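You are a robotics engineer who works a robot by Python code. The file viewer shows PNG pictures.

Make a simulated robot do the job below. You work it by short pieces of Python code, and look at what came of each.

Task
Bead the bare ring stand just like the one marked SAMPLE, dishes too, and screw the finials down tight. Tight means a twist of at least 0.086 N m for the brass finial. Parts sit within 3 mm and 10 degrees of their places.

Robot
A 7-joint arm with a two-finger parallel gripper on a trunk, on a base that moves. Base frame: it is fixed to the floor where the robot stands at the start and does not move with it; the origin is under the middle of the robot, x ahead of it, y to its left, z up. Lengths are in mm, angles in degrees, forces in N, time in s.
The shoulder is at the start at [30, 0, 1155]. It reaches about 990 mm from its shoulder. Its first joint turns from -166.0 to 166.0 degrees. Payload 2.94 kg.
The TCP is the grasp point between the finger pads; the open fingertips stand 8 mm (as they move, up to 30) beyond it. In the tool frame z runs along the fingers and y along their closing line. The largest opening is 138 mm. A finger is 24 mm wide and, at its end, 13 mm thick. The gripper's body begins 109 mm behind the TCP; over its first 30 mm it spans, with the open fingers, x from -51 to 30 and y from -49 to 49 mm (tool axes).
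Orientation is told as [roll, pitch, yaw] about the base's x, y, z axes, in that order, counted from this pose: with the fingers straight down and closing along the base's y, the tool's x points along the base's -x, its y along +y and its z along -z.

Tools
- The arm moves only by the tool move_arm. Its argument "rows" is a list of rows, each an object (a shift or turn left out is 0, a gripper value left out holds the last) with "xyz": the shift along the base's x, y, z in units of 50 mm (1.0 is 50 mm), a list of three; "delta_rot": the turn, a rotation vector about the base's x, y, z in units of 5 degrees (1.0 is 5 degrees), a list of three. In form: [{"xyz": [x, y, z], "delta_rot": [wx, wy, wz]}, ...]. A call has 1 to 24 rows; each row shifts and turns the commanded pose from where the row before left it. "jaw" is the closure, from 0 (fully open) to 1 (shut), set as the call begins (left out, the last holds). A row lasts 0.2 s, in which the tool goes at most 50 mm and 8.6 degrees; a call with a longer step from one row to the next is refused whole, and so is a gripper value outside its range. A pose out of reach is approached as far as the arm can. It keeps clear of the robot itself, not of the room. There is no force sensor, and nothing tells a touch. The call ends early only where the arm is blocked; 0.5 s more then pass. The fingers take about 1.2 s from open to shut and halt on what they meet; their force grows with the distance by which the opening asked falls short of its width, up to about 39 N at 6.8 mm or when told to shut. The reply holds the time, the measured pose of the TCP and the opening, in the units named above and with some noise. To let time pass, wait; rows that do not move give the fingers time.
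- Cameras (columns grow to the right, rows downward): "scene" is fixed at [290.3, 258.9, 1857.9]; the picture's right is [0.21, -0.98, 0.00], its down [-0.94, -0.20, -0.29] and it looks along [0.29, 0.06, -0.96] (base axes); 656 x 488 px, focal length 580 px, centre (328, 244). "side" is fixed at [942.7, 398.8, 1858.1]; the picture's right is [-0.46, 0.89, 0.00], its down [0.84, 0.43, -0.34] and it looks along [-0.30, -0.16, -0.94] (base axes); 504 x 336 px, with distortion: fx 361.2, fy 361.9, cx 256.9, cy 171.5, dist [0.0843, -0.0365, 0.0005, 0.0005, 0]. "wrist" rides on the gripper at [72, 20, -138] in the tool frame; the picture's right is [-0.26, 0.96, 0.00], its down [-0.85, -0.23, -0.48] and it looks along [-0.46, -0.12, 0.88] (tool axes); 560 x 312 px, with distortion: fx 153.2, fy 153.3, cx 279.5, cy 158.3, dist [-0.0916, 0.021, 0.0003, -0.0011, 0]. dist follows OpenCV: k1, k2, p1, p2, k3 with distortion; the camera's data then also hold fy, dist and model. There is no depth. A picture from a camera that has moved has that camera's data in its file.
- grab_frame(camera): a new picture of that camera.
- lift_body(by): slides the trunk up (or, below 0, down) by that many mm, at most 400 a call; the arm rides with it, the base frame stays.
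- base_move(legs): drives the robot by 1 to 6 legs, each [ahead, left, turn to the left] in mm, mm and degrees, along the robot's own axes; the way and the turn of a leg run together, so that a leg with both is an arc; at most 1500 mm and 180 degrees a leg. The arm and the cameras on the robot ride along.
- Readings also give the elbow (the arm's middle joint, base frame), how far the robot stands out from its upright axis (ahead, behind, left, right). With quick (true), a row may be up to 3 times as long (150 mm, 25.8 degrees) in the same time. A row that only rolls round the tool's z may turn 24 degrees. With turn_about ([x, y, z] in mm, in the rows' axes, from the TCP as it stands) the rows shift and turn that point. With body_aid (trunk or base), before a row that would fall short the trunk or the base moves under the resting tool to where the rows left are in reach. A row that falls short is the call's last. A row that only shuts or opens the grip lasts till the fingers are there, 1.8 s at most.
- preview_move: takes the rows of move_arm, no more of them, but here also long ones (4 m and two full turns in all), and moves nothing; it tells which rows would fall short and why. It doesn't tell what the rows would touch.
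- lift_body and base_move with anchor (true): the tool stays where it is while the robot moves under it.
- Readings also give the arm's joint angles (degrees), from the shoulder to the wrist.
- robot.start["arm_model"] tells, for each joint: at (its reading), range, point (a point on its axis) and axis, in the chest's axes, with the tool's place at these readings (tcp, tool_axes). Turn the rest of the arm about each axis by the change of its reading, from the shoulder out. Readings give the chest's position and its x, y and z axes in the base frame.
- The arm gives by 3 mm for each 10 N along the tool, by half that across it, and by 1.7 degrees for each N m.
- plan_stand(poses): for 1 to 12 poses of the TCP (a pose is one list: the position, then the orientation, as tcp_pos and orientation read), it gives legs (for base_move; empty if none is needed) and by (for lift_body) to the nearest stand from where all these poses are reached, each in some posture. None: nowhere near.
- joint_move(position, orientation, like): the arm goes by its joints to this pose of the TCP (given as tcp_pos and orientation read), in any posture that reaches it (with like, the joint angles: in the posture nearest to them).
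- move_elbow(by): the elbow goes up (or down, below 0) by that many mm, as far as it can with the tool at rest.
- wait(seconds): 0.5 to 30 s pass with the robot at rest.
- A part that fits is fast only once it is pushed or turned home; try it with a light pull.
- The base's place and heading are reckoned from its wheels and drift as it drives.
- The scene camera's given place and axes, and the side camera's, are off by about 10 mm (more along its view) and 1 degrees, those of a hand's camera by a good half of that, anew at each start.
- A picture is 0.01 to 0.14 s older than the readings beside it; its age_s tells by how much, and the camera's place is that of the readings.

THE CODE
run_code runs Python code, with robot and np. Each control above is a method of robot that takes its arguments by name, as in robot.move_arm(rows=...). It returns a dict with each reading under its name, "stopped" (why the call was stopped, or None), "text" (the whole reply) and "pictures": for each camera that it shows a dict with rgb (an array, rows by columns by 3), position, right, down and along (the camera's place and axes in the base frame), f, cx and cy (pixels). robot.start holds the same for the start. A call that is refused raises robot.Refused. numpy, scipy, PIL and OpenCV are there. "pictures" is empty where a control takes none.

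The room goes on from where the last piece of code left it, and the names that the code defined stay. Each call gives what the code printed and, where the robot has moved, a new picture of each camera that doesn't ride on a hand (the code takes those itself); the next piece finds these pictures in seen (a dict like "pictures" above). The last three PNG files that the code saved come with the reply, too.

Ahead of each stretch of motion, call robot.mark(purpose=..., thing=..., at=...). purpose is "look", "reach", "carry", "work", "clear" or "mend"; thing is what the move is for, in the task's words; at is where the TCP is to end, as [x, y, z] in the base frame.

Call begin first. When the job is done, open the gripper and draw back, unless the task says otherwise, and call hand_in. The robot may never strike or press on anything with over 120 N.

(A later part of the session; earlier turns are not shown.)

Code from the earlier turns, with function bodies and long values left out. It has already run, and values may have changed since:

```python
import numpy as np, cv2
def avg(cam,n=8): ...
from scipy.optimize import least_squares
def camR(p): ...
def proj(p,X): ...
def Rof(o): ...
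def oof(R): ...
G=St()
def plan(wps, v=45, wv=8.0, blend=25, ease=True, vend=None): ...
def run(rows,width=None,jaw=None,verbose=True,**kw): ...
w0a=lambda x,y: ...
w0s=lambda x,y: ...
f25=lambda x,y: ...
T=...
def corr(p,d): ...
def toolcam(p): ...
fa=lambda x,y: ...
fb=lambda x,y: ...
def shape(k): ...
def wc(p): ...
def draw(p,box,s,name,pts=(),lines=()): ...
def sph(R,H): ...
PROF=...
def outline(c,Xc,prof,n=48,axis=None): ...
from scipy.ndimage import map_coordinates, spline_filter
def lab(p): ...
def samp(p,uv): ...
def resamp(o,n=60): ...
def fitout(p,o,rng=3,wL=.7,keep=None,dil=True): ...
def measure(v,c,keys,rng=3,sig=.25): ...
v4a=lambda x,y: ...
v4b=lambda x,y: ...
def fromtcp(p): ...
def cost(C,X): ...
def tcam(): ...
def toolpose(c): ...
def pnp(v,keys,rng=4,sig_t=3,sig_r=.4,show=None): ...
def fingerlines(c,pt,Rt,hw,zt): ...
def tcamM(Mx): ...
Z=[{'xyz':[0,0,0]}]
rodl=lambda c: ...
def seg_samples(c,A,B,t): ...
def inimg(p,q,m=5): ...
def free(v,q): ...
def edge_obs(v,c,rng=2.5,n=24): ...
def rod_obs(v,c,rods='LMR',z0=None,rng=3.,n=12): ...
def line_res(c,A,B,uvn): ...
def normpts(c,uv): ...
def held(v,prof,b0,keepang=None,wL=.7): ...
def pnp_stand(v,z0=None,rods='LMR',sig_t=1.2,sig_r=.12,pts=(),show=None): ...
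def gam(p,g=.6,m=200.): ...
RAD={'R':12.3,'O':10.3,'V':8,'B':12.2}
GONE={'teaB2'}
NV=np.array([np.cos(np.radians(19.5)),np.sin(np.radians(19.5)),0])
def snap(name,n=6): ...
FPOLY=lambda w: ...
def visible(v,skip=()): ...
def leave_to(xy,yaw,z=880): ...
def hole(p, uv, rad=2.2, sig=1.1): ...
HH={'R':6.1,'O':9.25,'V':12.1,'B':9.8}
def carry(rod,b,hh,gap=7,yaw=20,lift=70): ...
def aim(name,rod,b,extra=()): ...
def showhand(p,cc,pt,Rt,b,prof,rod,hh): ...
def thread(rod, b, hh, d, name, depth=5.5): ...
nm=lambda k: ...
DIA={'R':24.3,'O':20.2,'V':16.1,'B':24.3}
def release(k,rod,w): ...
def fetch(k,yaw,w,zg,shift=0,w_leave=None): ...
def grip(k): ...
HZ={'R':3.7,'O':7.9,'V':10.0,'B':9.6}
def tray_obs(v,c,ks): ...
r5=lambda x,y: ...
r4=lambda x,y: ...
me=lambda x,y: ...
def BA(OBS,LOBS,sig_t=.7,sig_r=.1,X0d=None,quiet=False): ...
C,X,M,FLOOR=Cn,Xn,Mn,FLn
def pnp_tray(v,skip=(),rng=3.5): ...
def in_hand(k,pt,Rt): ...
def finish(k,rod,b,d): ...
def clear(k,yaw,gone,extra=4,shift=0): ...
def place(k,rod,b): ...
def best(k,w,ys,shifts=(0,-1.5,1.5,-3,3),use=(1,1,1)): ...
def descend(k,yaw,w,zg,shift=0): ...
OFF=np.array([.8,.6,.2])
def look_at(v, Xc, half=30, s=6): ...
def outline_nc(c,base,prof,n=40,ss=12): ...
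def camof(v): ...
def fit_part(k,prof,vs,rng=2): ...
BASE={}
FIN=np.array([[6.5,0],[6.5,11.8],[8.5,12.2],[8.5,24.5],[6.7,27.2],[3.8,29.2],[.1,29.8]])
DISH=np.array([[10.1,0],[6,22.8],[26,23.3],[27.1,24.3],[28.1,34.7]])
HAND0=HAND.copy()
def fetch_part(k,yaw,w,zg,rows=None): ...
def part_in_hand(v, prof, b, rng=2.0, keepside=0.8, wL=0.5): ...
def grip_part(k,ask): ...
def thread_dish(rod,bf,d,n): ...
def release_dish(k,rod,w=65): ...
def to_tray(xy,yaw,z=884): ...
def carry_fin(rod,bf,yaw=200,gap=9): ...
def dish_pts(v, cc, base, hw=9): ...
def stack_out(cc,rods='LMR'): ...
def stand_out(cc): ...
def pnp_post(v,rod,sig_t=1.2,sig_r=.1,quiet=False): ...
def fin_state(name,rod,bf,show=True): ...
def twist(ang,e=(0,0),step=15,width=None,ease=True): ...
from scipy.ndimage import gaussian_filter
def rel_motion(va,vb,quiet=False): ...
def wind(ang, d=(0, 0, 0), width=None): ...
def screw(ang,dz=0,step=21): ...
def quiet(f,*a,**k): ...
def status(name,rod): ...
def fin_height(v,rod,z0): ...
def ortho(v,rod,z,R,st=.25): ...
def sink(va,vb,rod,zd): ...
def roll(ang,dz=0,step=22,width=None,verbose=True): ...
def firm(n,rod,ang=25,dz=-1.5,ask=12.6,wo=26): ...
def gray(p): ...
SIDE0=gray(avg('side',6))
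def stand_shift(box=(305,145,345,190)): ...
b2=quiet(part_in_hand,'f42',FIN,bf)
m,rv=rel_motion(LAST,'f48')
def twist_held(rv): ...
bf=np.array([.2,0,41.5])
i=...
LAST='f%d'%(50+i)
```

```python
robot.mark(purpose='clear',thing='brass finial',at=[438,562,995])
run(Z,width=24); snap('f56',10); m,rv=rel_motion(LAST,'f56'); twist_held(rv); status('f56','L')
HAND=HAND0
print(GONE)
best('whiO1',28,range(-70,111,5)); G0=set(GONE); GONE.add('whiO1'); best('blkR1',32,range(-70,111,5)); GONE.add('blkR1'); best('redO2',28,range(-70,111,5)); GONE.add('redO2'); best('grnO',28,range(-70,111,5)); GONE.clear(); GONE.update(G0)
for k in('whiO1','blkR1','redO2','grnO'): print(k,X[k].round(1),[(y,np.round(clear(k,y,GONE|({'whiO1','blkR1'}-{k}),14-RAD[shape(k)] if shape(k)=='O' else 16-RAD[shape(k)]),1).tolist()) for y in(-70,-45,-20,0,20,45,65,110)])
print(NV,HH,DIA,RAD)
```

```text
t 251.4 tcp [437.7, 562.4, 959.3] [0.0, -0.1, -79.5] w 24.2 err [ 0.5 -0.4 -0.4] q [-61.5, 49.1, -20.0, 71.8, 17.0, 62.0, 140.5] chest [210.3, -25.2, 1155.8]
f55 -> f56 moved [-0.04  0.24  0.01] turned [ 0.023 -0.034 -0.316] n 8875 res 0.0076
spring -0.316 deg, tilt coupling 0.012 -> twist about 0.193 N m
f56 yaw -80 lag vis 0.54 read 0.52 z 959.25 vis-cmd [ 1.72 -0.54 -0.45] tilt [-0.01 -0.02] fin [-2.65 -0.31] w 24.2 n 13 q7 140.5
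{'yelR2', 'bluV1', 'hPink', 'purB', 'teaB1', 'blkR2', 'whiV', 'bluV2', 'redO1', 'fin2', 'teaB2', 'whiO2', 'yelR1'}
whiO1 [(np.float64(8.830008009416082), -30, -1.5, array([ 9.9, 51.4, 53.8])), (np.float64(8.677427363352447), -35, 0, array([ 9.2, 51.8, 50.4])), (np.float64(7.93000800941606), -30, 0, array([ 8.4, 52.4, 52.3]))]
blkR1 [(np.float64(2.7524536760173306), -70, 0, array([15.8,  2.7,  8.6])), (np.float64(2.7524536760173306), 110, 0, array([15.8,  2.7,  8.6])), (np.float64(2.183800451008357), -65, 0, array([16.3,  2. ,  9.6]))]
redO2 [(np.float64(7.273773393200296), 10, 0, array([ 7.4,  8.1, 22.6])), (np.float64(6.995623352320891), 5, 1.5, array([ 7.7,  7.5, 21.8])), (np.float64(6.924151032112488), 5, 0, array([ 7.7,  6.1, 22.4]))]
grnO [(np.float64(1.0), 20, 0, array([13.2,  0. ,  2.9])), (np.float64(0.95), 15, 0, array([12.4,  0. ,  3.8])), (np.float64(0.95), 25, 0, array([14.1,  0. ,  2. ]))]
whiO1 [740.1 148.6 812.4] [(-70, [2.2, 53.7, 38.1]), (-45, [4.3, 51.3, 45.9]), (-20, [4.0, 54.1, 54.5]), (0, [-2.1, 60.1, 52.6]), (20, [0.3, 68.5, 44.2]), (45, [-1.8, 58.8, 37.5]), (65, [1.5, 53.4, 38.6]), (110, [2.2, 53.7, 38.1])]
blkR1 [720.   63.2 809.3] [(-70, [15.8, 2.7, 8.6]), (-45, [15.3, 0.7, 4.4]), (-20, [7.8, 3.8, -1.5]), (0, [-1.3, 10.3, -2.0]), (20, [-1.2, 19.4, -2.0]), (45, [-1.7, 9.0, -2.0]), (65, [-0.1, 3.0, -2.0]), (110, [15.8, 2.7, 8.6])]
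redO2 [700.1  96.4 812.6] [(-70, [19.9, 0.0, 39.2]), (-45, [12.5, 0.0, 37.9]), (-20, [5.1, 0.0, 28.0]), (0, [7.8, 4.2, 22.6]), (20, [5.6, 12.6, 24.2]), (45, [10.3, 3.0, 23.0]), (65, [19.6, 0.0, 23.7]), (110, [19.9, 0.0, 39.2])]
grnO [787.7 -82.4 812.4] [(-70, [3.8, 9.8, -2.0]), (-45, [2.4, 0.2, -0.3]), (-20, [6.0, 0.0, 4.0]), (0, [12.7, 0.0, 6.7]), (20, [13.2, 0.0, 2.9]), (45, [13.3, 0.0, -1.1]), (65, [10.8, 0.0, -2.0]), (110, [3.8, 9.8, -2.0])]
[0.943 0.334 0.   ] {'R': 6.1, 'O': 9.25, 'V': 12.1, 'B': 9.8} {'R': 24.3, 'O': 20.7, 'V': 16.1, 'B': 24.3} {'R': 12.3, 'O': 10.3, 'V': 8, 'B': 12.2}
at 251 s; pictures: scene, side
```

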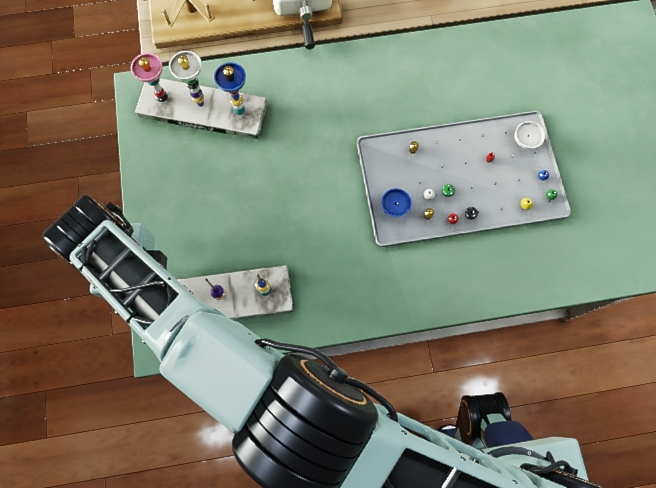

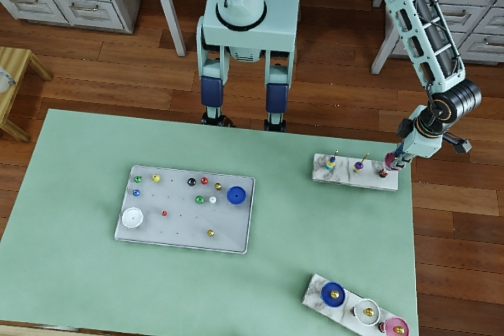

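```python
def leave_up(xy,yaw,z=880):
    R=Rof([0,0,yaw]); t=np.array([xy[0],xy[1],z])-OFF; w1=G.cp+[0,0,48]; w2=G.cp+NV*75+[0,-20,52]
    dv=t-w2; dv[2]=0; w3=t-dv/np.linalg.norm(dv)*25+[0,0,30]
    return plan([(w1,G.cR),(w2,G.cR),(w3,R),(t,R)],blend=20)
leave_side=leave_to
rows=leave_up(X['whiO1'],-33); print(len(rows),np.cumsum([r['xyz'] for r in rows],0)[:6].round(2)*50); print(robot.preview_move(rows=rows)['text'])
leave_to=leave_up
try: b=fetch('whiO1',-33,28,838,shift=-.7)
finally: leave_to=leave_side
print(b)
```

```text
16 [[  0.    0.   17.5]
 [  8.    0.5  45.5]
 [ 49.    3.5  51. ]
 [ 81.5 -14.   47. ]
 [102.  -52.   37.5]
 [123.  -90.   27.5]]
every row is in reach
t 255.2 tcp [740.6, 146.8, 878.8] [0.0, 0.1, -32.7] w 27.6 err [ 1.9 -1.5 -1. ] q [-4.5, 43.8, -10.4, 95.9, 10.9, 41.3, 42.5] chest [210.3, -25.2, 1155.8]
h14 vis [740.2  147.78 878.97] [ -0.1    0.08 -32.7 ] vis-cmd [ 1.5  -0.57 -0.83] med 0.47 max 0.7 3
target px off [ 0.77 -0.14 -0.4 ]
t 256.3 tcp [737.8, 149.7, 837.6] [-0.1, 0.0, -32.6] w 27.6 err [-0.3 -0.  -1.2] q [-4.2, 48.4, -9.5, 95.7, 11.7, 37.1, 42.2] chest [210.3, -25.2, 1155.8]
Traceback (most recent call last):
  File "code43", line 18, in fetch
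    p=snap('g'+n); cc,pt,Rt=pnp_tray('g'+n,[k])
                            ~~~~~~~~^^^^^^^^^^^
  File "code45", line 16, in pnp_tray
    s=least_squares(f,np.zeros(6),loss='soft_l1',f_scale=1.2); cc=corr(c,s.x)
  File "code45", line 15, in <lambda>
    f=lambda d:np.r_[((proj(corr(c,d),P)-uv)/sg[:,None]).ravel(),d[:3]/1.3,d[3:]/.1]
                       ~~~~^^^^^^^^^^^^^
  File "code3", line 8, in proj
    X=np.atleast_2d(np.array(X,float)); Y=(X-p['position'])@camR(p).T
                                           ~^~~~~~~~~~~~~~
ValueError: operands could not be broadcast together with shapes (1,0) (3,)
at 256 s; pictures: scene, side
```

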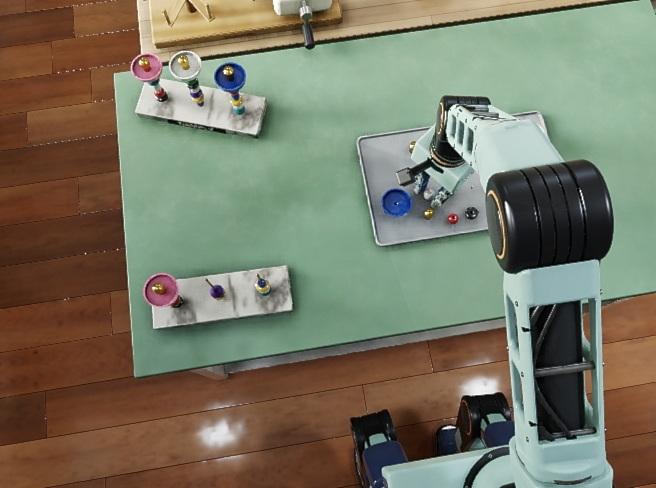

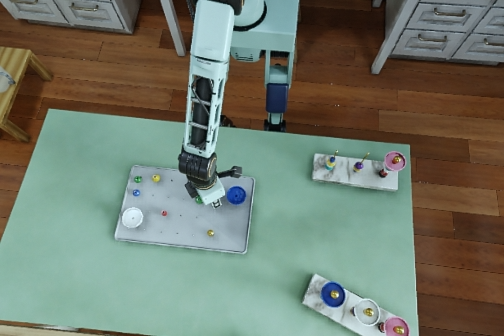

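```python
p=G.views['g14']; c=wc(p)
o=outline(c,X['whiO1'],PROF['O']); print(fitout(p,o,2.5))
draw(gam(p,.8,240),(130,30,460,250),3.5,'a.png',[],[o,np.r_[HAND,HAND[:1]]])
draw(gam(p,.7,230),(245,115,320,180),12,'b.png',[],[o])
```

```text
(array([ 0.715,  0.57 , -0.042]), np.float64(3.0126213038394725))
at 256 s; pictures: a.png, b.png
```

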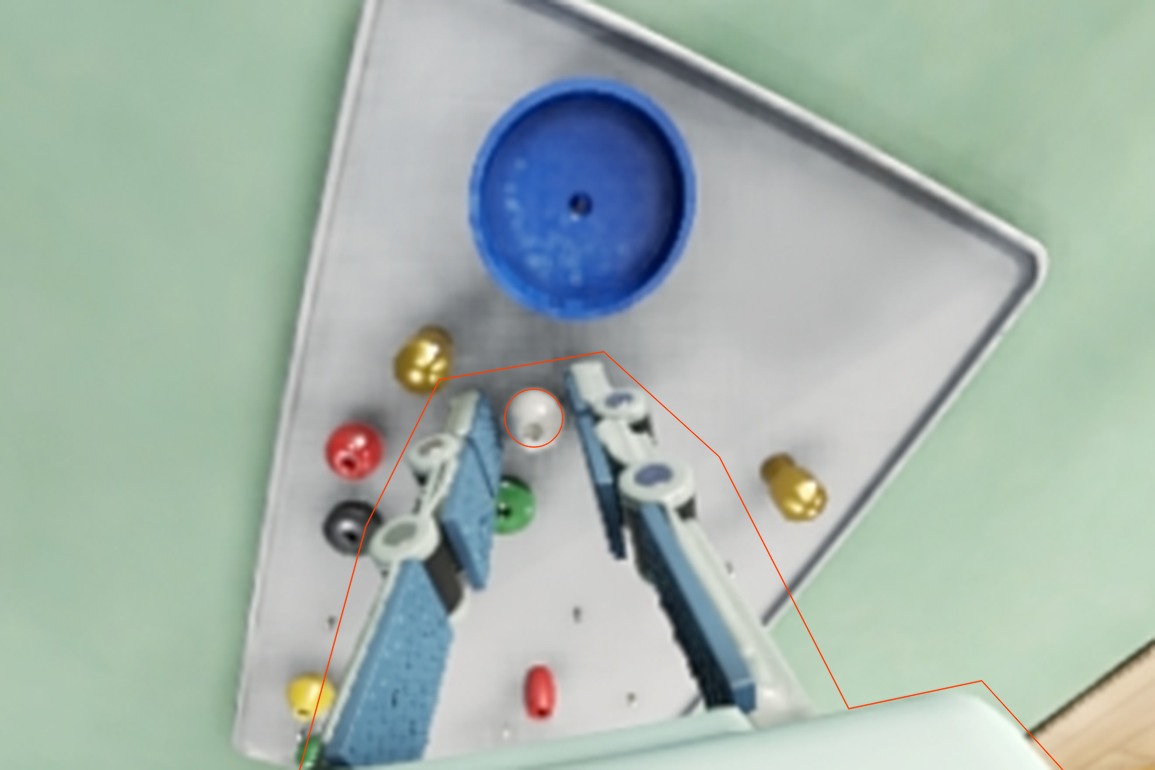

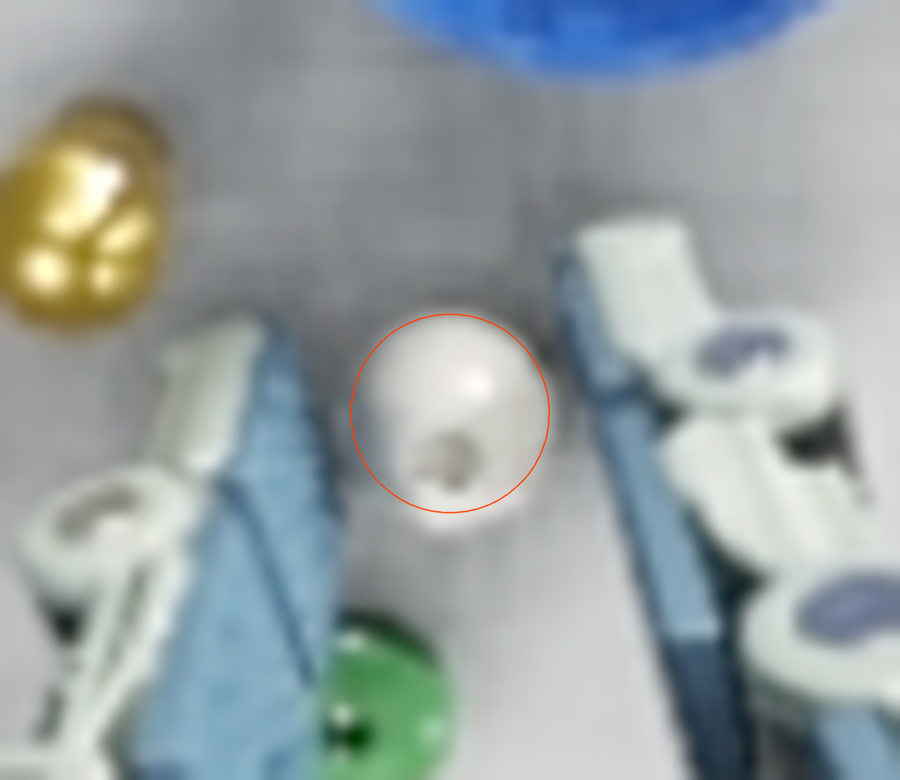

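```python
print(T, visible('g14',['whiO1']), HAND0, BASE)
```

```text
{'yelR1': ((215, 255), (862, 575), (1142, 612), (1196, 563), (885, 433)), 'redO1': ((342, 312), (767, 480), (1002, 571), (1052, 538), (775, 440)), 'bluV1': ((146, 370), (966, 469), (1228, 487), (1201, 460), (938, 338)), 'teaB1': ((247, 381), (877, 440), (1110, 490), (1102, 468), None), 'whiO1': ((421, 470), (754, 313), (902, 410), (882, 411), (683, 366)), 'grnR': ((518, 451), (662, 313), (789, 440), (815, 443), (596, 403)), 'redO2': ((540, 593), (696, 181), (745, 280), (668, 304), (549, 316)), 'blkR1': ((632, 565), (607, 188), (636, 324), (614, 349), (469, 366)), 'blkR2': ((762, 581), (504, 145), (480, 319), (462, 353), (358, 393)), 'yelB': ((908, 518), (357, 162), (329, 414), (375, 444), (262, 485)), 'grnO': ((1034, 472), (230, 170), (203, 478), (305, 501), (180, 547)), 'bluO': ((993, 375), (220, 265), None, (461, 573), (240, 588)), 'teaB2': ((831, 416), (379, 267), (438, 513), (563, 522), (351, 522)), 'purB': ((678, 427), (516, 293), (609, 487), (687, 492), (470, 470)), 'bluV2': ((667, 352), (495, 358), (632, 564), (751, 551), None), 'redV': ((727, 285), (413, 405), (578, 636), (748, 608), None), 'whiO2': ((811, 324), (354, 354), (479, 610), (658, 591), (392, 572)), 'whiV': ((797, 222), (319, 449), (512, 709), (740, 660), None), 'yelR2': ((708, 212), (396, 490), (613, 703), (821, 650), None), 'fin1': ((345, 233), (740, 546), (1005, 655), (1081, 603), None), 'fin2': ((381, 396), (765, 379), (957, 492), (953, 478), (738, 405)), 'fin3': ((420, 566), (790, 219), (899, 299), (788, 314), (671, 299)), 'hBlue': ((256, 518), (920, 287), (1114, 340), (984, 340), (838, 291)), 'hPink': ((526, 230), (577, 490), (810, 685), (922, 637), (655, 559)), 'hWhite': ((918, 179), (197, 441), (393, 766), (658, 713), (359,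 692))} [] [[255. 138.]
 [302. 130.]
 [335. 160.]
 [372. 232.]
 [410. 224.]
 [490. 312.]
 [120. 312.]
 [155. 262.]
 [215. 250.]
 [234. 180.]] {'fin2': array([763.45, 168.4 , 803.21]), 'fin1': array([828.7 , 193.3 , 803.21]), 'fin3': array([698.2 , 143.2 , 803.21]), 'hPink': array([840.1 , 125.9 , 803.21]), 'hBlue': array([701.4 , 208.25, 803.21]), 'hWhite': array([892.3 , -21.4 , 803.21])}
at 256 s; pictures: none, as the robot has not moved
```

```python
def extra_obs(v,cc,ks,skip,rng):
    p=G.views[v]; poly=FPOLY(p['width']); oo=[]; L=[]
    for k in T:
        if k in GONE or k in skip or k in ks: continue
        Y=(X[k]-cc['position'])@camR(cc).T
        if Y[2]<60 or np.hypot(*Y[:2])/Y[2]>1.5: continue
        if k[0] in 'hf' and k in BASE: o=outline_nc(cc,BASE[k],DISH if k[0]=='h' else FIN); P=BASE[k]+[0,0,30 if k[0]=='h' else 18]
        elif shape(k): o=outline(cc,X[k],PROF[shape(k)]); P=X[k]
        else: continue
        keep=lambda q,nn:np.array([cv2.pointPolygonTest(poly,(float(a),float(b)),True)<-1 and 4<a<555 and 4<b<307 for a,b in q])
        q,nn=resamp(o)
        if keep(q,nn).mean()<.6: continue
        x,s=fitout(p,o,rng,wL=.5,keep=keep); X['@'+k]=P; oo.append((v,'@'+k,proj(cc,P)[0]+x[:2],.6 if k=='hWhite' else .4)); L.append(o+x[:2])
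    return oo,L
def pnp_tray(v,skip=(),rng=3.5):
    p=G.views[v]; c=wc(p); ks=visible(v,skip); cc=c
    for it in range(2):
        if it==0: oo,L=measure(v,c,ks,rng)
        else:
            oo,L=tray_obs(v,cc,ks)
            for k in('hBlue','hPink','hWhite'):
                u=proj(cc,X[k])[0]
                if k not in GONE and k not in skip and (X[k]-cc['position'])@cc['along']>60 and inimg(p,u[None],8)[0] and cv2.pointPolygonTest(FPOLY(p['width']),(float(u[0]),float(u[1])),True)<-3: oo.append((v,k,hole(p,u,2.,1.2)[0],.3))
        o2,L2=extra_obs(v,cc,ks,skip,2.5 if it==0 else 1.5); oo=oo+o2; L=L+L2
        if not oo: print(v,'no landmarks: readings only'); p['cc']=c; p['L']=[]; return (c,)+toolpose(c)
        P=np.array([X[o[1].lstrip('^')]+[0,0,HZ[o[1][4]] if o[1][0]=='^' else 0] for o in oo]); uv=np.array([o[2] for o in oo]); sg=np.array([o[3] for o in oo])
        f=lambda d:np.r_[((proj(corr(c,d),P)-uv)/sg[:,None]).ravel(),d[:3]/1.3,d[3:]/.1]
        s=least_squares(f,np.zeros(6),loss='soft_l1',f_scale=1.2); cc=corr(c,s.x)
    pt,Rt=toolpose(cc); e=np.linalg.norm(proj(cc,P)-uv,axis=1)
    print(v,'vis',pt.round(2),oof(Rt).round(2),'vis-cmd',(pt-p['cmd']).round(2),'med',np.median(e).round(2),'max',e.max().round(1),[o[1] for o in oo])
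    p['cc']=cc; p['obs']=[o for o,x in zip(oo,e) if x<.9]; p['L']=L
    return cc,pt,Rt
pnp_tray('h14'); cc,pt,Rt=pnp_tray('g14',['whiO1']); bb=Rt.T@(X['whiO1']-pt); print(bb)
if np.hypot(*bb[:2])<2.2 and 23.5<bb[2]<27.5: b=grip('whiO1'); print(b)
```

```text
h14 vis [739.99 147.65 878.73] [ -0.12   0.08 -32.67] vis-cmd [ 1.3  -0.69 -1.07] med 0.24 max 0.7 ['redO2', '^redO2', 'hBlue', '@fin1', '@fin3', '@hBlue']
g14 vis [738.27 149.8  837.72] [ -0.16   0.03 -32.7 ] vis-cmd [ 0.12  0.1  -1.11] med 0.34 max 1.0 ['hBlue', '@redO2', '@fin1', '@fin3', '@hBlue']
[-2.205  0.007 25.328]
at 256 s; pictures: none, as the robot has not moved
```

```python
b=grip('whiO1'); print(b)
```

```text
t 257.1 tcp [738.4, 149.0, 838.3] [-0.1, 0.0, -32.6] w 20.9 err [ 0.3 -0.7 -0.5] q [-4.2, 48.4, -9.6, 95.5, 11.7, 37.2, 42.2] chest [210.3, -25.2, 1155.8]
c14 vis [738.72 149.62 837.51] [ -0.08   0.05 -32.75] vis-cmd [ 0.57 -0.08 -1.32] med 0.33 max 1.1 ['redO2', '^redO2', 'hBlue', '@fin1', '@fin3', '@hBlue']
in hand: map [-1.74 -0.12 25.12] hole open/closed [(array([-2.74,  0.42]), np.float64(0.16)), (array([-2.59,  0.22]), np.float64(0.16))]
[-2.138 -0.2   25.117]
at 257 s; pictures: scene, side, b.png
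```

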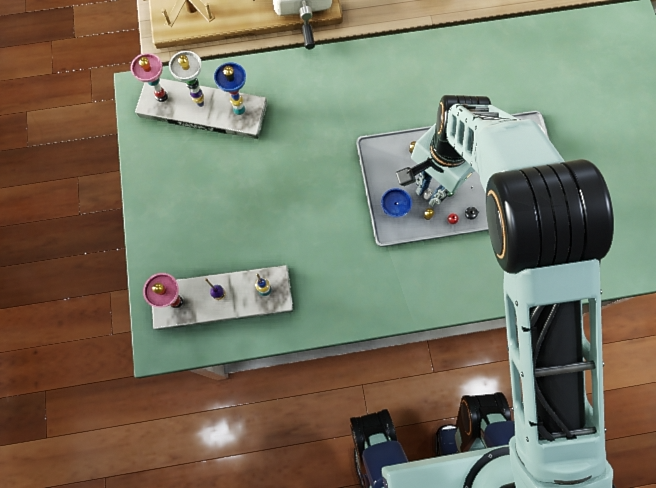

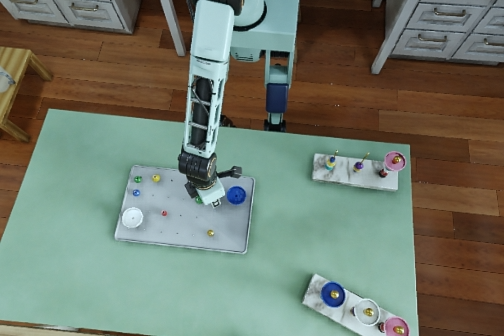

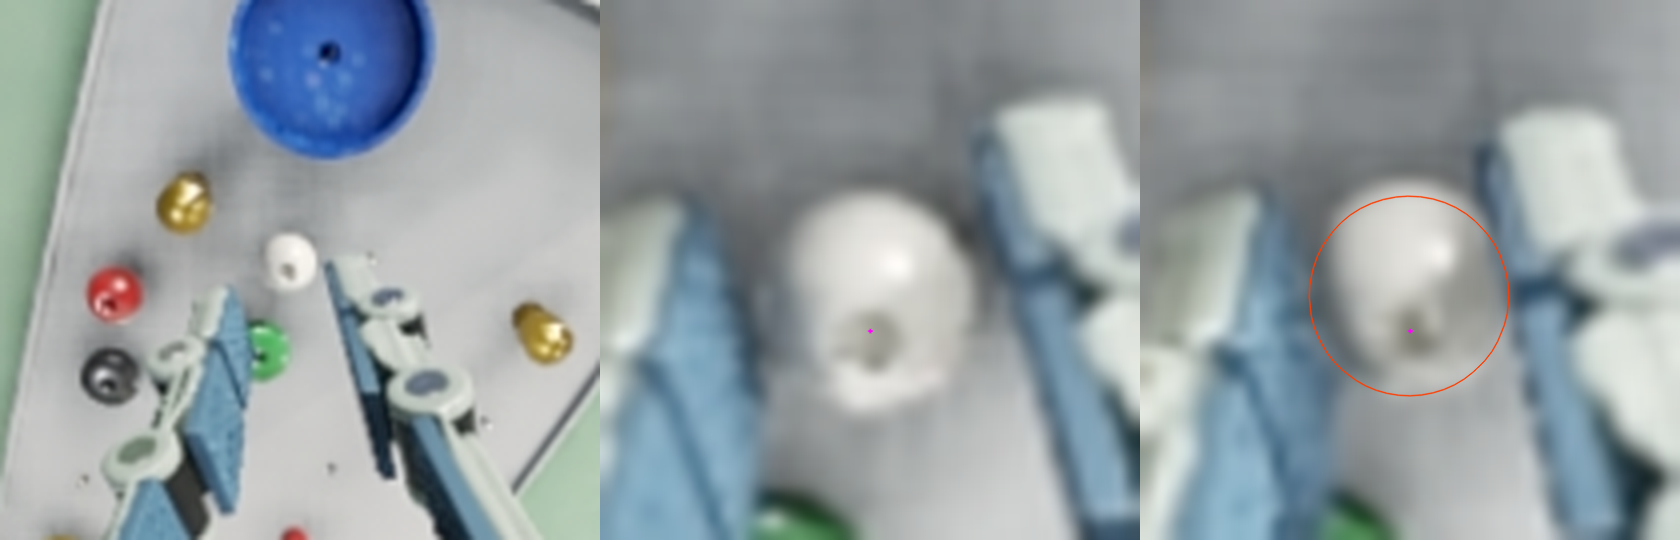

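```python
b[0]=-1.9; place('whiO1','M',b)
```

```text
t 260.5 tcp [462.5, 484.4, 999.3] [0.0, 0.0, 20.4] w 20.9 err [-0.1 -0.7  0.6] q [-42.2, 34.9, 3.7, 87.9, -2.4, 57.2, 47.2] chest [210.4, -25.1, 1155.8]
a14 vis [463.29 484.8  998.32] [ 0.07 -0.04 20.44] vis-read [ 0.32 -0.31 -0.34] vis-cmd [ 0.69 -0.27 -0.38] rms 0.15 57
part->rod [  0.21   1.12 -15.47]
hole in hand [-2.72 -0.54] 0.69
t 261.6 tcp [462.7, 484.2, 986.9] [0.0, -0.1, 20.4] w 20.9 err [-0.1 -2.  -0.1] q [-42.2, 36.0, 3.6, 88.3, -2.5, 55.7, 47.2] chest [210.3, -25.3, 1155.8]
t14 vis [463.49 485.74 986.86] [ 0.04 -0.11 20.4 ] vis-read [ 0.35 -0.17 -0.17] vis-cmd [ 0.67 -0.45 -0.12] rms 0.15 54
part->rod [-0.02  0.19 -4.01]
lag -0.26
t 263.0 tcp [463.5, 484.4, 912.1] [0.2, -0.1, 20.6] w 20.9 err [ 0.7 -1.9  0.6] q [-42.5, 42.5, 3.3, 90.7, -2.9, 46.7, 47.5] chest [210.3, -25.1, 1155.8]
t14e vis [463.44 485.35 911.91] [ 0.2  -0.1  20.44] vis-read [-0.13 -0.87  0.18] vis-cmd [ 0.64 -0.96  0.42] rms 0.17 52
part->rod [ 0.06  0.51 70.94]
gap under part 2.04
at 263 s; pictures: scene, side, a.png, c.png
```

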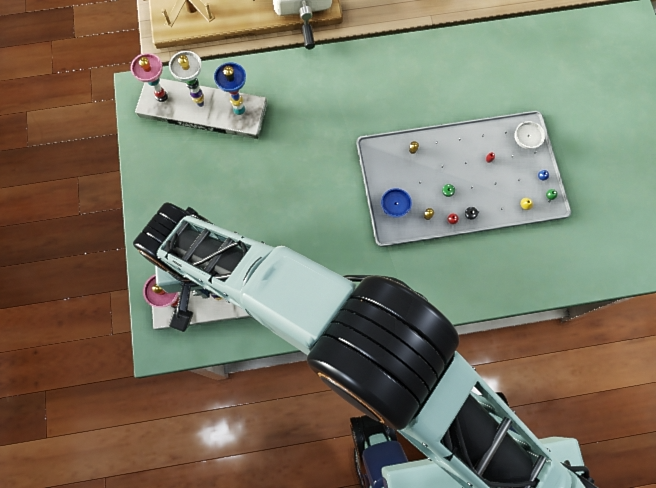

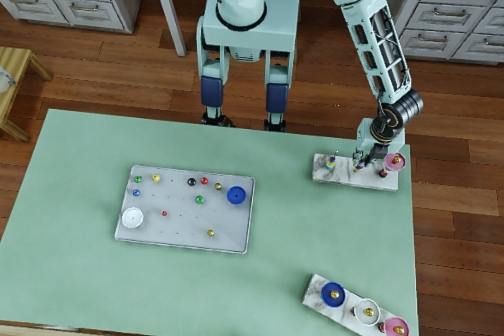

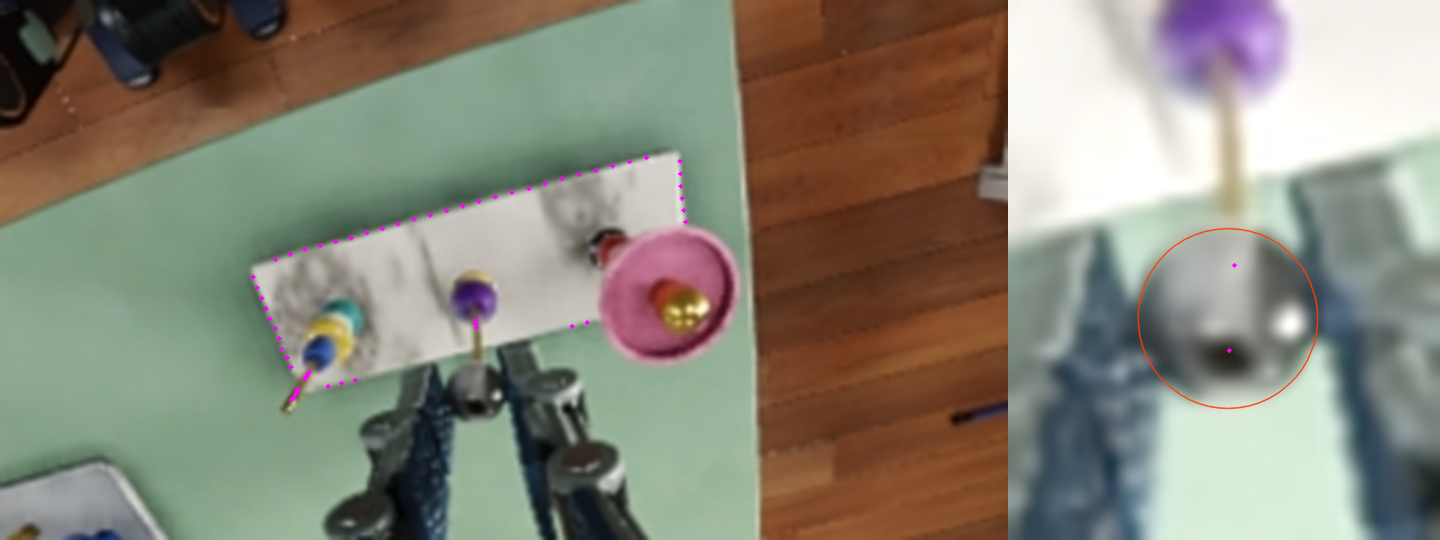

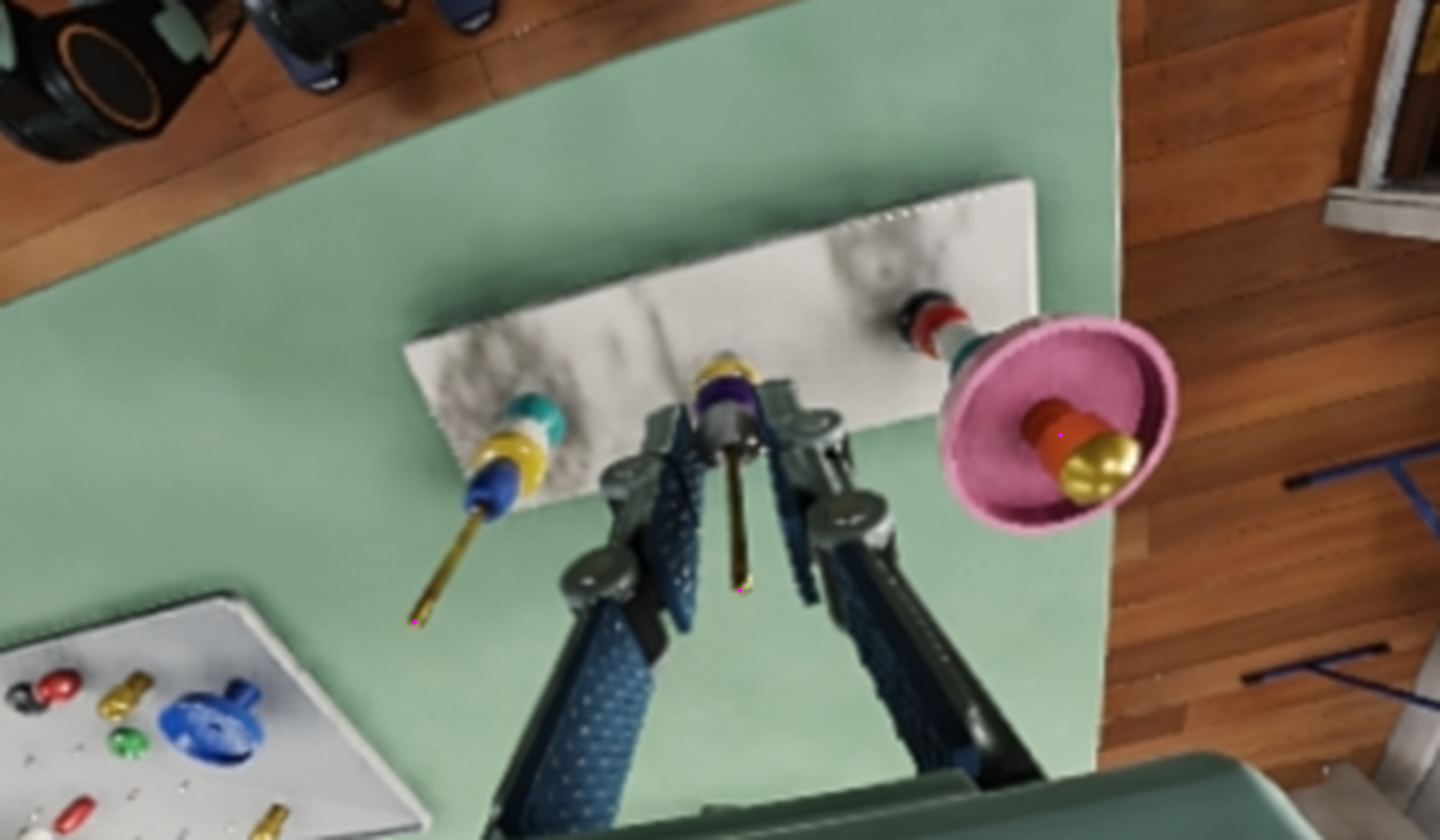

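```python
release('whiO1','M',31); print(G.top); b=fetch('blkR1',-70,31,837.3); print(b)
```

```text
t 263.7 tcp [463.4, 483.9, 911.8] [0.2, 0.0, 20.5] w 30.5 err [ 0.6 -2.4  0.3] q [-42.5, 42.5, 3.2, 90.7, -2.9, 46.8, 47.5] chest [210.3, -25.2, 1155.8]
{'L': 928.7000000000002, 'M': 894.0000000000001, 'R': 894.0000000000001}
t 267.3 tcp [719.6, 61.8, 880.3] [-0.1, -0.1, -69.3] w 30.5 err [ 0.4 -0.8  0.5] q [-2.2, 40.3, -18.3, 105.1, 19.3, 37.6, 63.1] chest [210.4, -25.3, 1155.8]
h15 vis [720.12  61.98 879.88] [ -0.09  -0.03 -69.36] vis-cmd [ 0.89 -0.59  0.08] med 0.22 max 0.6 ['grnR', 'redO2', 'redV', '^grnR', '^redO2', '^redV', 'hWhite', '@fin1', '@fin3', '@hWhite']
target px off [-0.08  0.55 -0.08]
t 268.4 tcp [720.1, 61.5, 836.1] [-0.1, -0.2, -69.3] w 30.5 err [ 0.7 -2.4 -1.1] q [-0.9, 45.5, -16.2, 104.5, 21.1, 32.9, 61.9] chest [210.3, -25.2, 1155.8]
g15 vis [720.14  63.6  836.24] [ -0.06  -0.12 -69.35] vis-cmd [ 0.78 -0.27 -0.97] med 0.22 max 0.7 ['grnR', 'redO2', 'redV', '^grnR', '^redO2', '^redV', 'hWhite', '@fin1', '@fin3', '@hWhite']
t 269.2 tcp [720.0, 61.5, 836.3] [-0.1, -0.2, -69.3] w 24.7 err [ 0.6 -2.4 -0.9] q [-0.9, 45.4, -16.2, 104.5, 21.1, 33.0, 61.9] chest [210.3, -25.2, 1155.8]
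c15 vis [720.1   63.59 836.43] [ -0.05  -0.13 -69.34] vis-cmd [ 0.74 -0.27 -0.79] med 0.37 max 0.7 ['grnR', 'redO2', 'redV', '^grnR', '^redO2', '^redV', 'hWhite', '@fin1', '@fin3', '@hWhite']
in hand: map [-0.3  -0.19 27.17] hole open/closed [(array([-0.82, -0.39]), np.float64(0.48)), (array([-0.84, -0.13]), np.float64(0.51))]
[-0.509 -0.2   27.171]
at 269 s; pictures: scene, side, b.png
```

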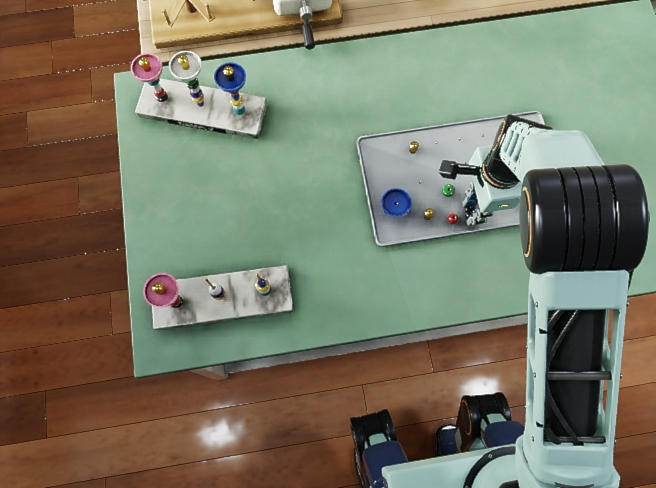

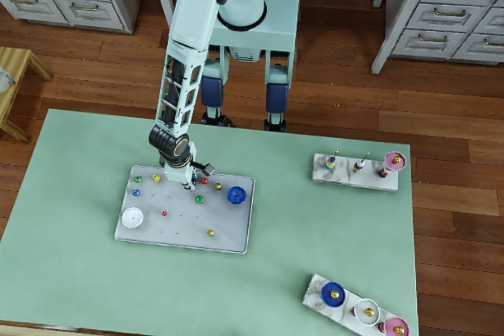

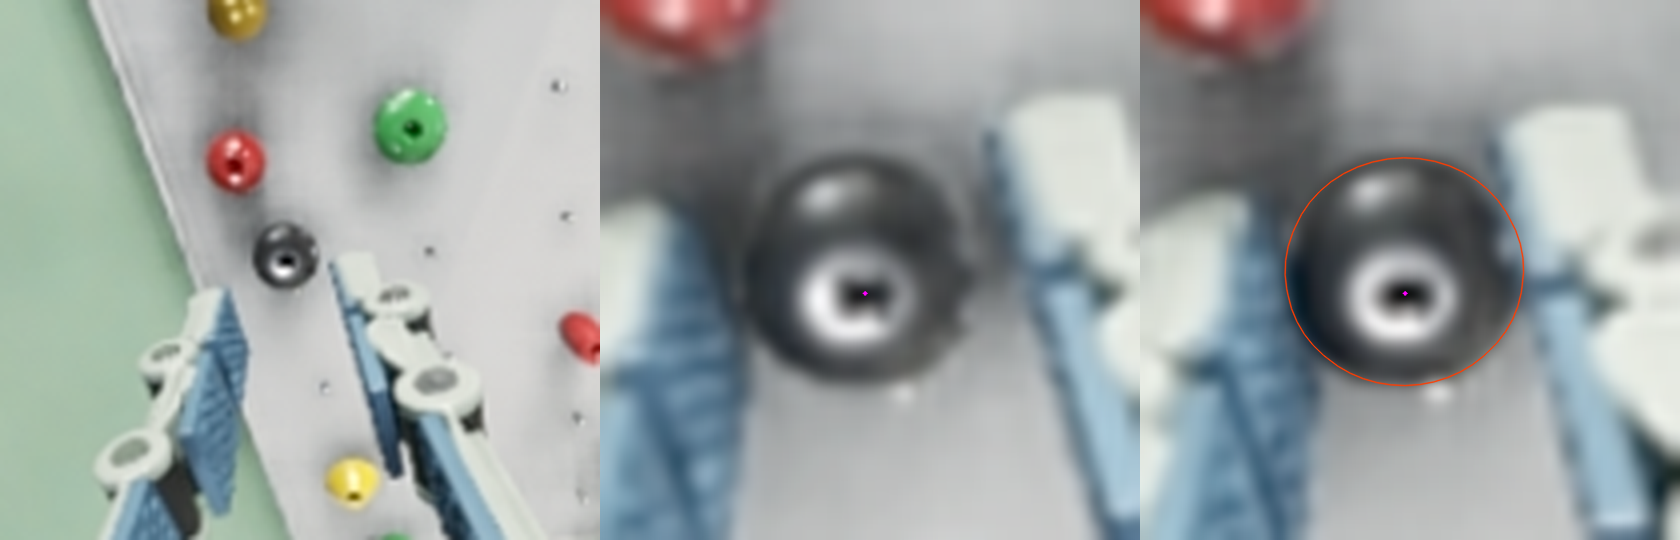

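```python
place('blkR1','M',b)
```

```text
t 272.9 tcp [464.5, 482.9, 997.7] [0.3, 0.0, 20.4] w 24.7 err [ 0.6 -2.6  0.1] q [-41.9, 34.9, 3.8, 88.0, -2.3, 57.2, 46.9] chest [210.3, -25.3, 1155.8]
a15 vis [464.39 483.26 998.12] [ 0.12  0.13 20.4 ] vis-read [-0.04 -1.56  0.09] vis-cmd [ 0.48 -2.29  0.51] rms 0.16 53
part->rod [  0.5    3.15 -13.22]
hole in hand [-2.52  0.03] 0.26
t 273.9 tcp [465.4, 486.4, 985.0] [0.3, 0.0, 20.4] w 24.7 err [ 1.  -2.3  0. ] q [-42.1, 36.4, 3.7, 87.8, -2.4, 55.8, 47.2] chest [210.3, -25.1, 1155.8]
t15 vis [464.47 486.68 984.88] [ 0.12  0.12 20.38] vis-read [-0.28 -1.62 -0.13] vis-cmd [ 0.05 -2.02 -0.11] rms 0.15 53
part->rod [ 0.42 -0.27  0.03]
lag 0.63
t 275.2 tcp [465.1, 486.0, 929.1] [0.3, 0.1, 20.4] w 24.7 err [ 0.4 -2.5  0.2] q [-42.1, 41.2, 3.5, 89.7, -2.7, 49.1, 47.2] chest [210.3, -25.2, 1155.8]
t15e vis [465.38 486.15 928.56] [ 0.17  0.19 20.36] vis-read [-0.03 -1.71 -0.45] vis-cmd [ 0.72 -2.39 -0.32] rms 0.13 54
part->rod [-0.46  0.25 56.34]
gap under part 1.29
at 275 s; pictures: scene, side, a.png, c.png
```

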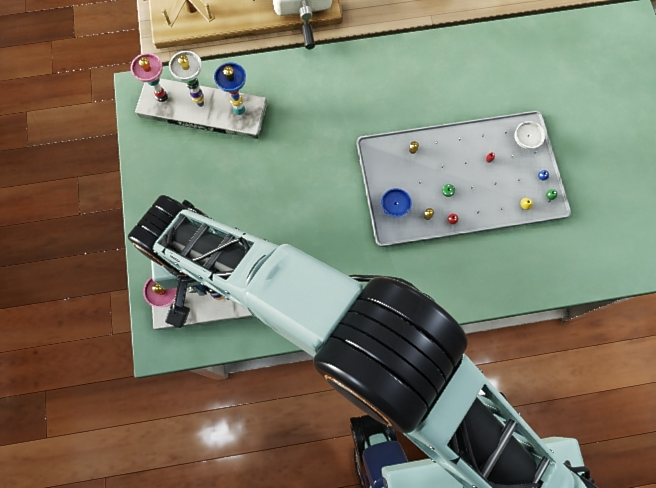

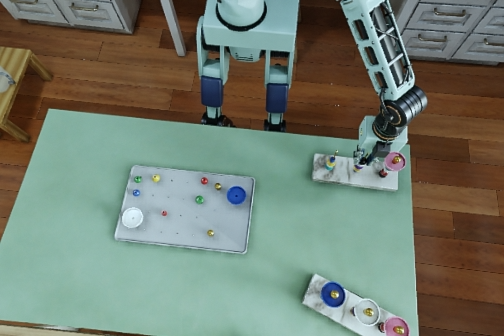

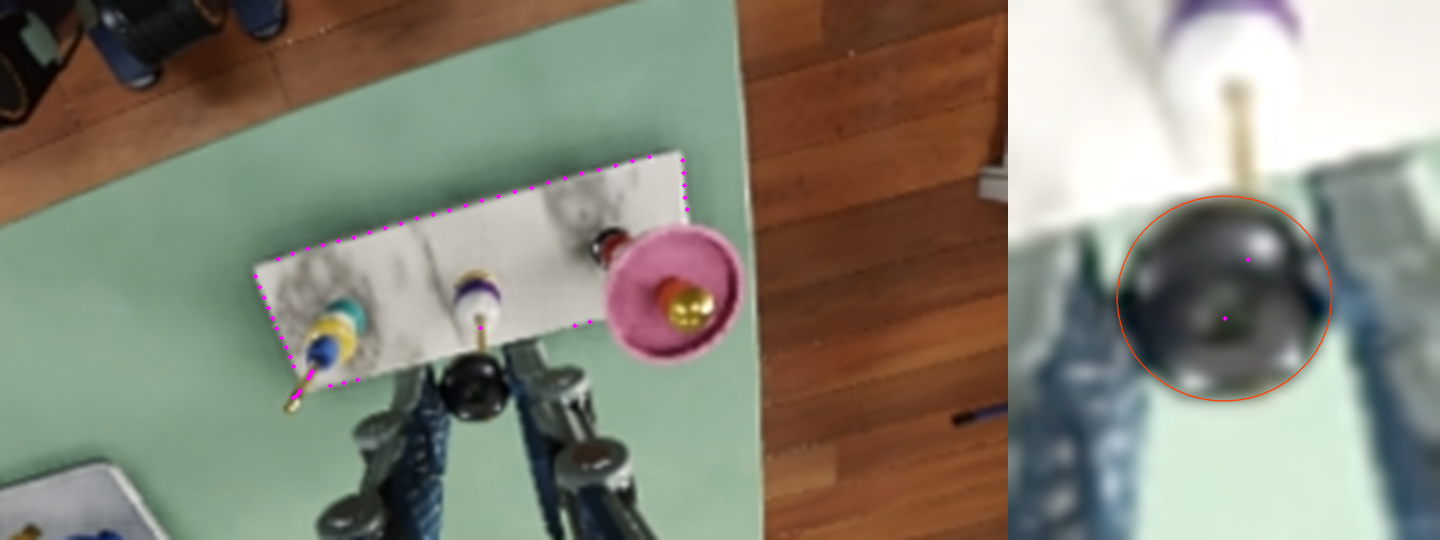

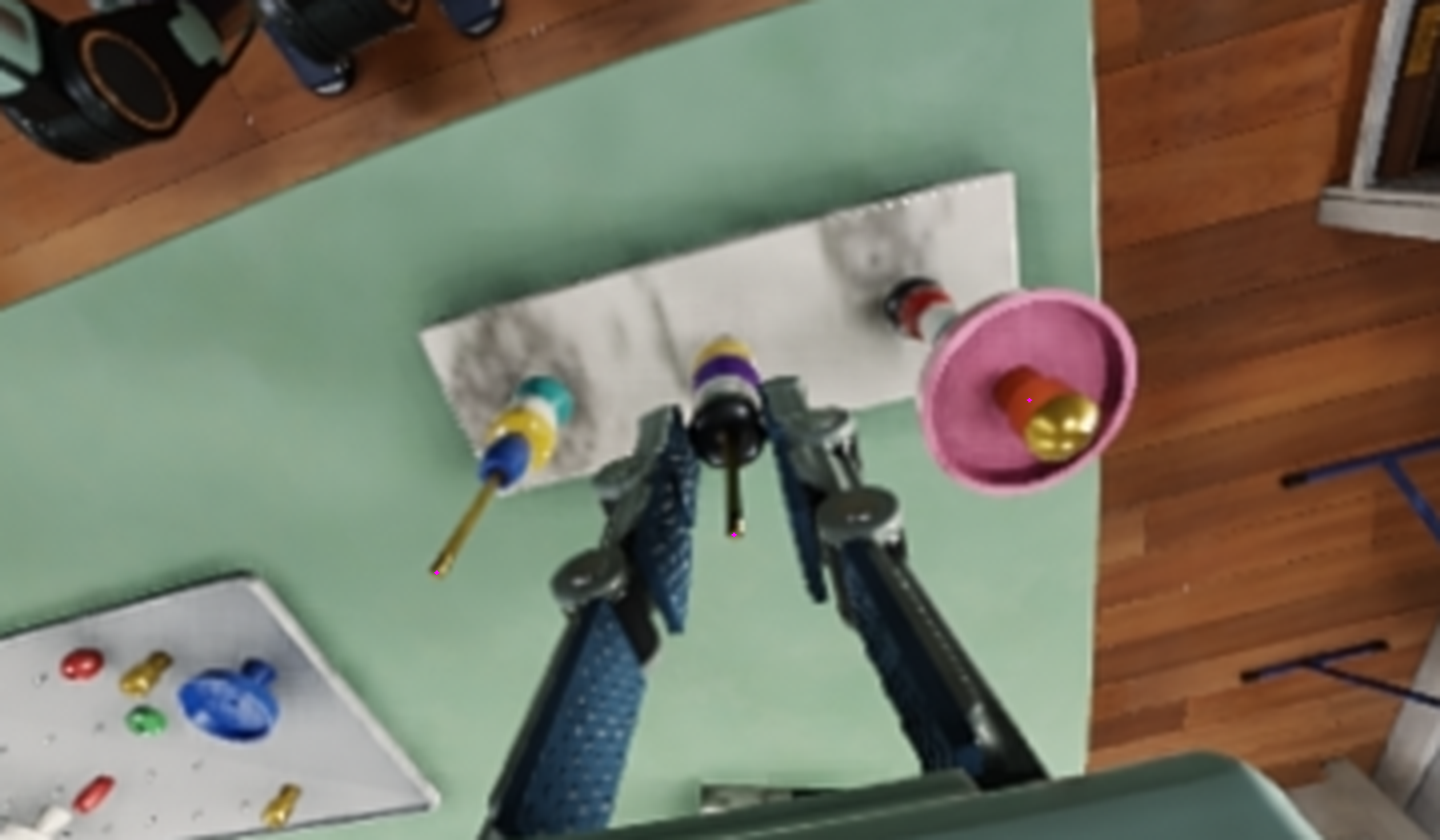

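```python
release('blkR1','M',32); print(G.top); b=fetch('redO2',12,28,838,w_leave=32); print(b)
```

```text
t 275.7 tcp [465.1, 486.0, 929.1] [0.3, 0.1, 20.4] w 31.3 err [ 0.4 -2.5  0.2] q [-42.1, 41.2, 3.5, 89.7, -2.7, 49.1, 47.2] chest [210.3, -25.2, 1155.8]
{'L': 928.7000000000002, 'M': 906.2000000000002, 'R': 894.0000000000001}
t 279.1 tcp [699.7, 93.7, 881.1] [-0.1, 0.2, 12.6] w 31.3 err [ 0.4 -2.1  1.3] q [7.0, 37.3, -0.7, 108.0, 0.6, 34.7, 0.4] chest [210.3, -25.2, 1155.8]
h16 vis [698.56  94.47 879.64] [-0.16  0.2  12.62] vis-cmd [-0.7  -1.37 -0.16] med 0.23 max 0.3 ['yelB', 'grnO', 'bluO', '^yelB', '^grnO', '^bluO', 'hBlue', '@hBlue']
target px off [-0.06 -0.05 -0.08]
t 280.4 tcp [701.5, 97.0, 838.5] [-0.1, 0.2, 12.6] w 27.6 err [ 0.7 -1.1  0.3] q [6.8, 42.8, -0.7, 107.0, 0.7, 30.2, 0.6] chest [210.2, -25.2, 1155.8]
g16 vis [700.62  97.34 837.88] [-0.13  0.17 12.58] vis-cmd [-0.16 -0.75 -0.28] med 0.2 max 0.4 ['yelB', 'grnO', 'bluO', '^yelB', '^grnO', '^bluO', 'hBlue', '@hBlue']
t 281.1 tcp [701.5, 97.0, 838.5] [-0.1, 0.2, 12.6] w 21.1 err [ 0.7 -1.1  0.3] q [6.8, 42.8, -0.7, 107.1, 0.7, 30.2, 0.6] chest [210.3, -25.2, 1155.8]
c16 vis [700.52  97.34 838.  ] [-0.13  0.16 12.58] vis-cmd [-0.26 -0.75 -0.16] med 0.2 max 0.4 ['yelB', 'grnO', 'bluO', '^yelB', '^grnO', '^bluO', 'hBlue', '@hBlue']
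in hand: map [ 0.58 -0.73 25.44] hole open/closed [(array([-0.24, -0.38]), np.float64(0.51)), (array([-0.38, -0.66]), np.float64(0.36))]
[ 0.252 -0.2   25.443]
at 281 s; pictures: scene, side, b.png
```

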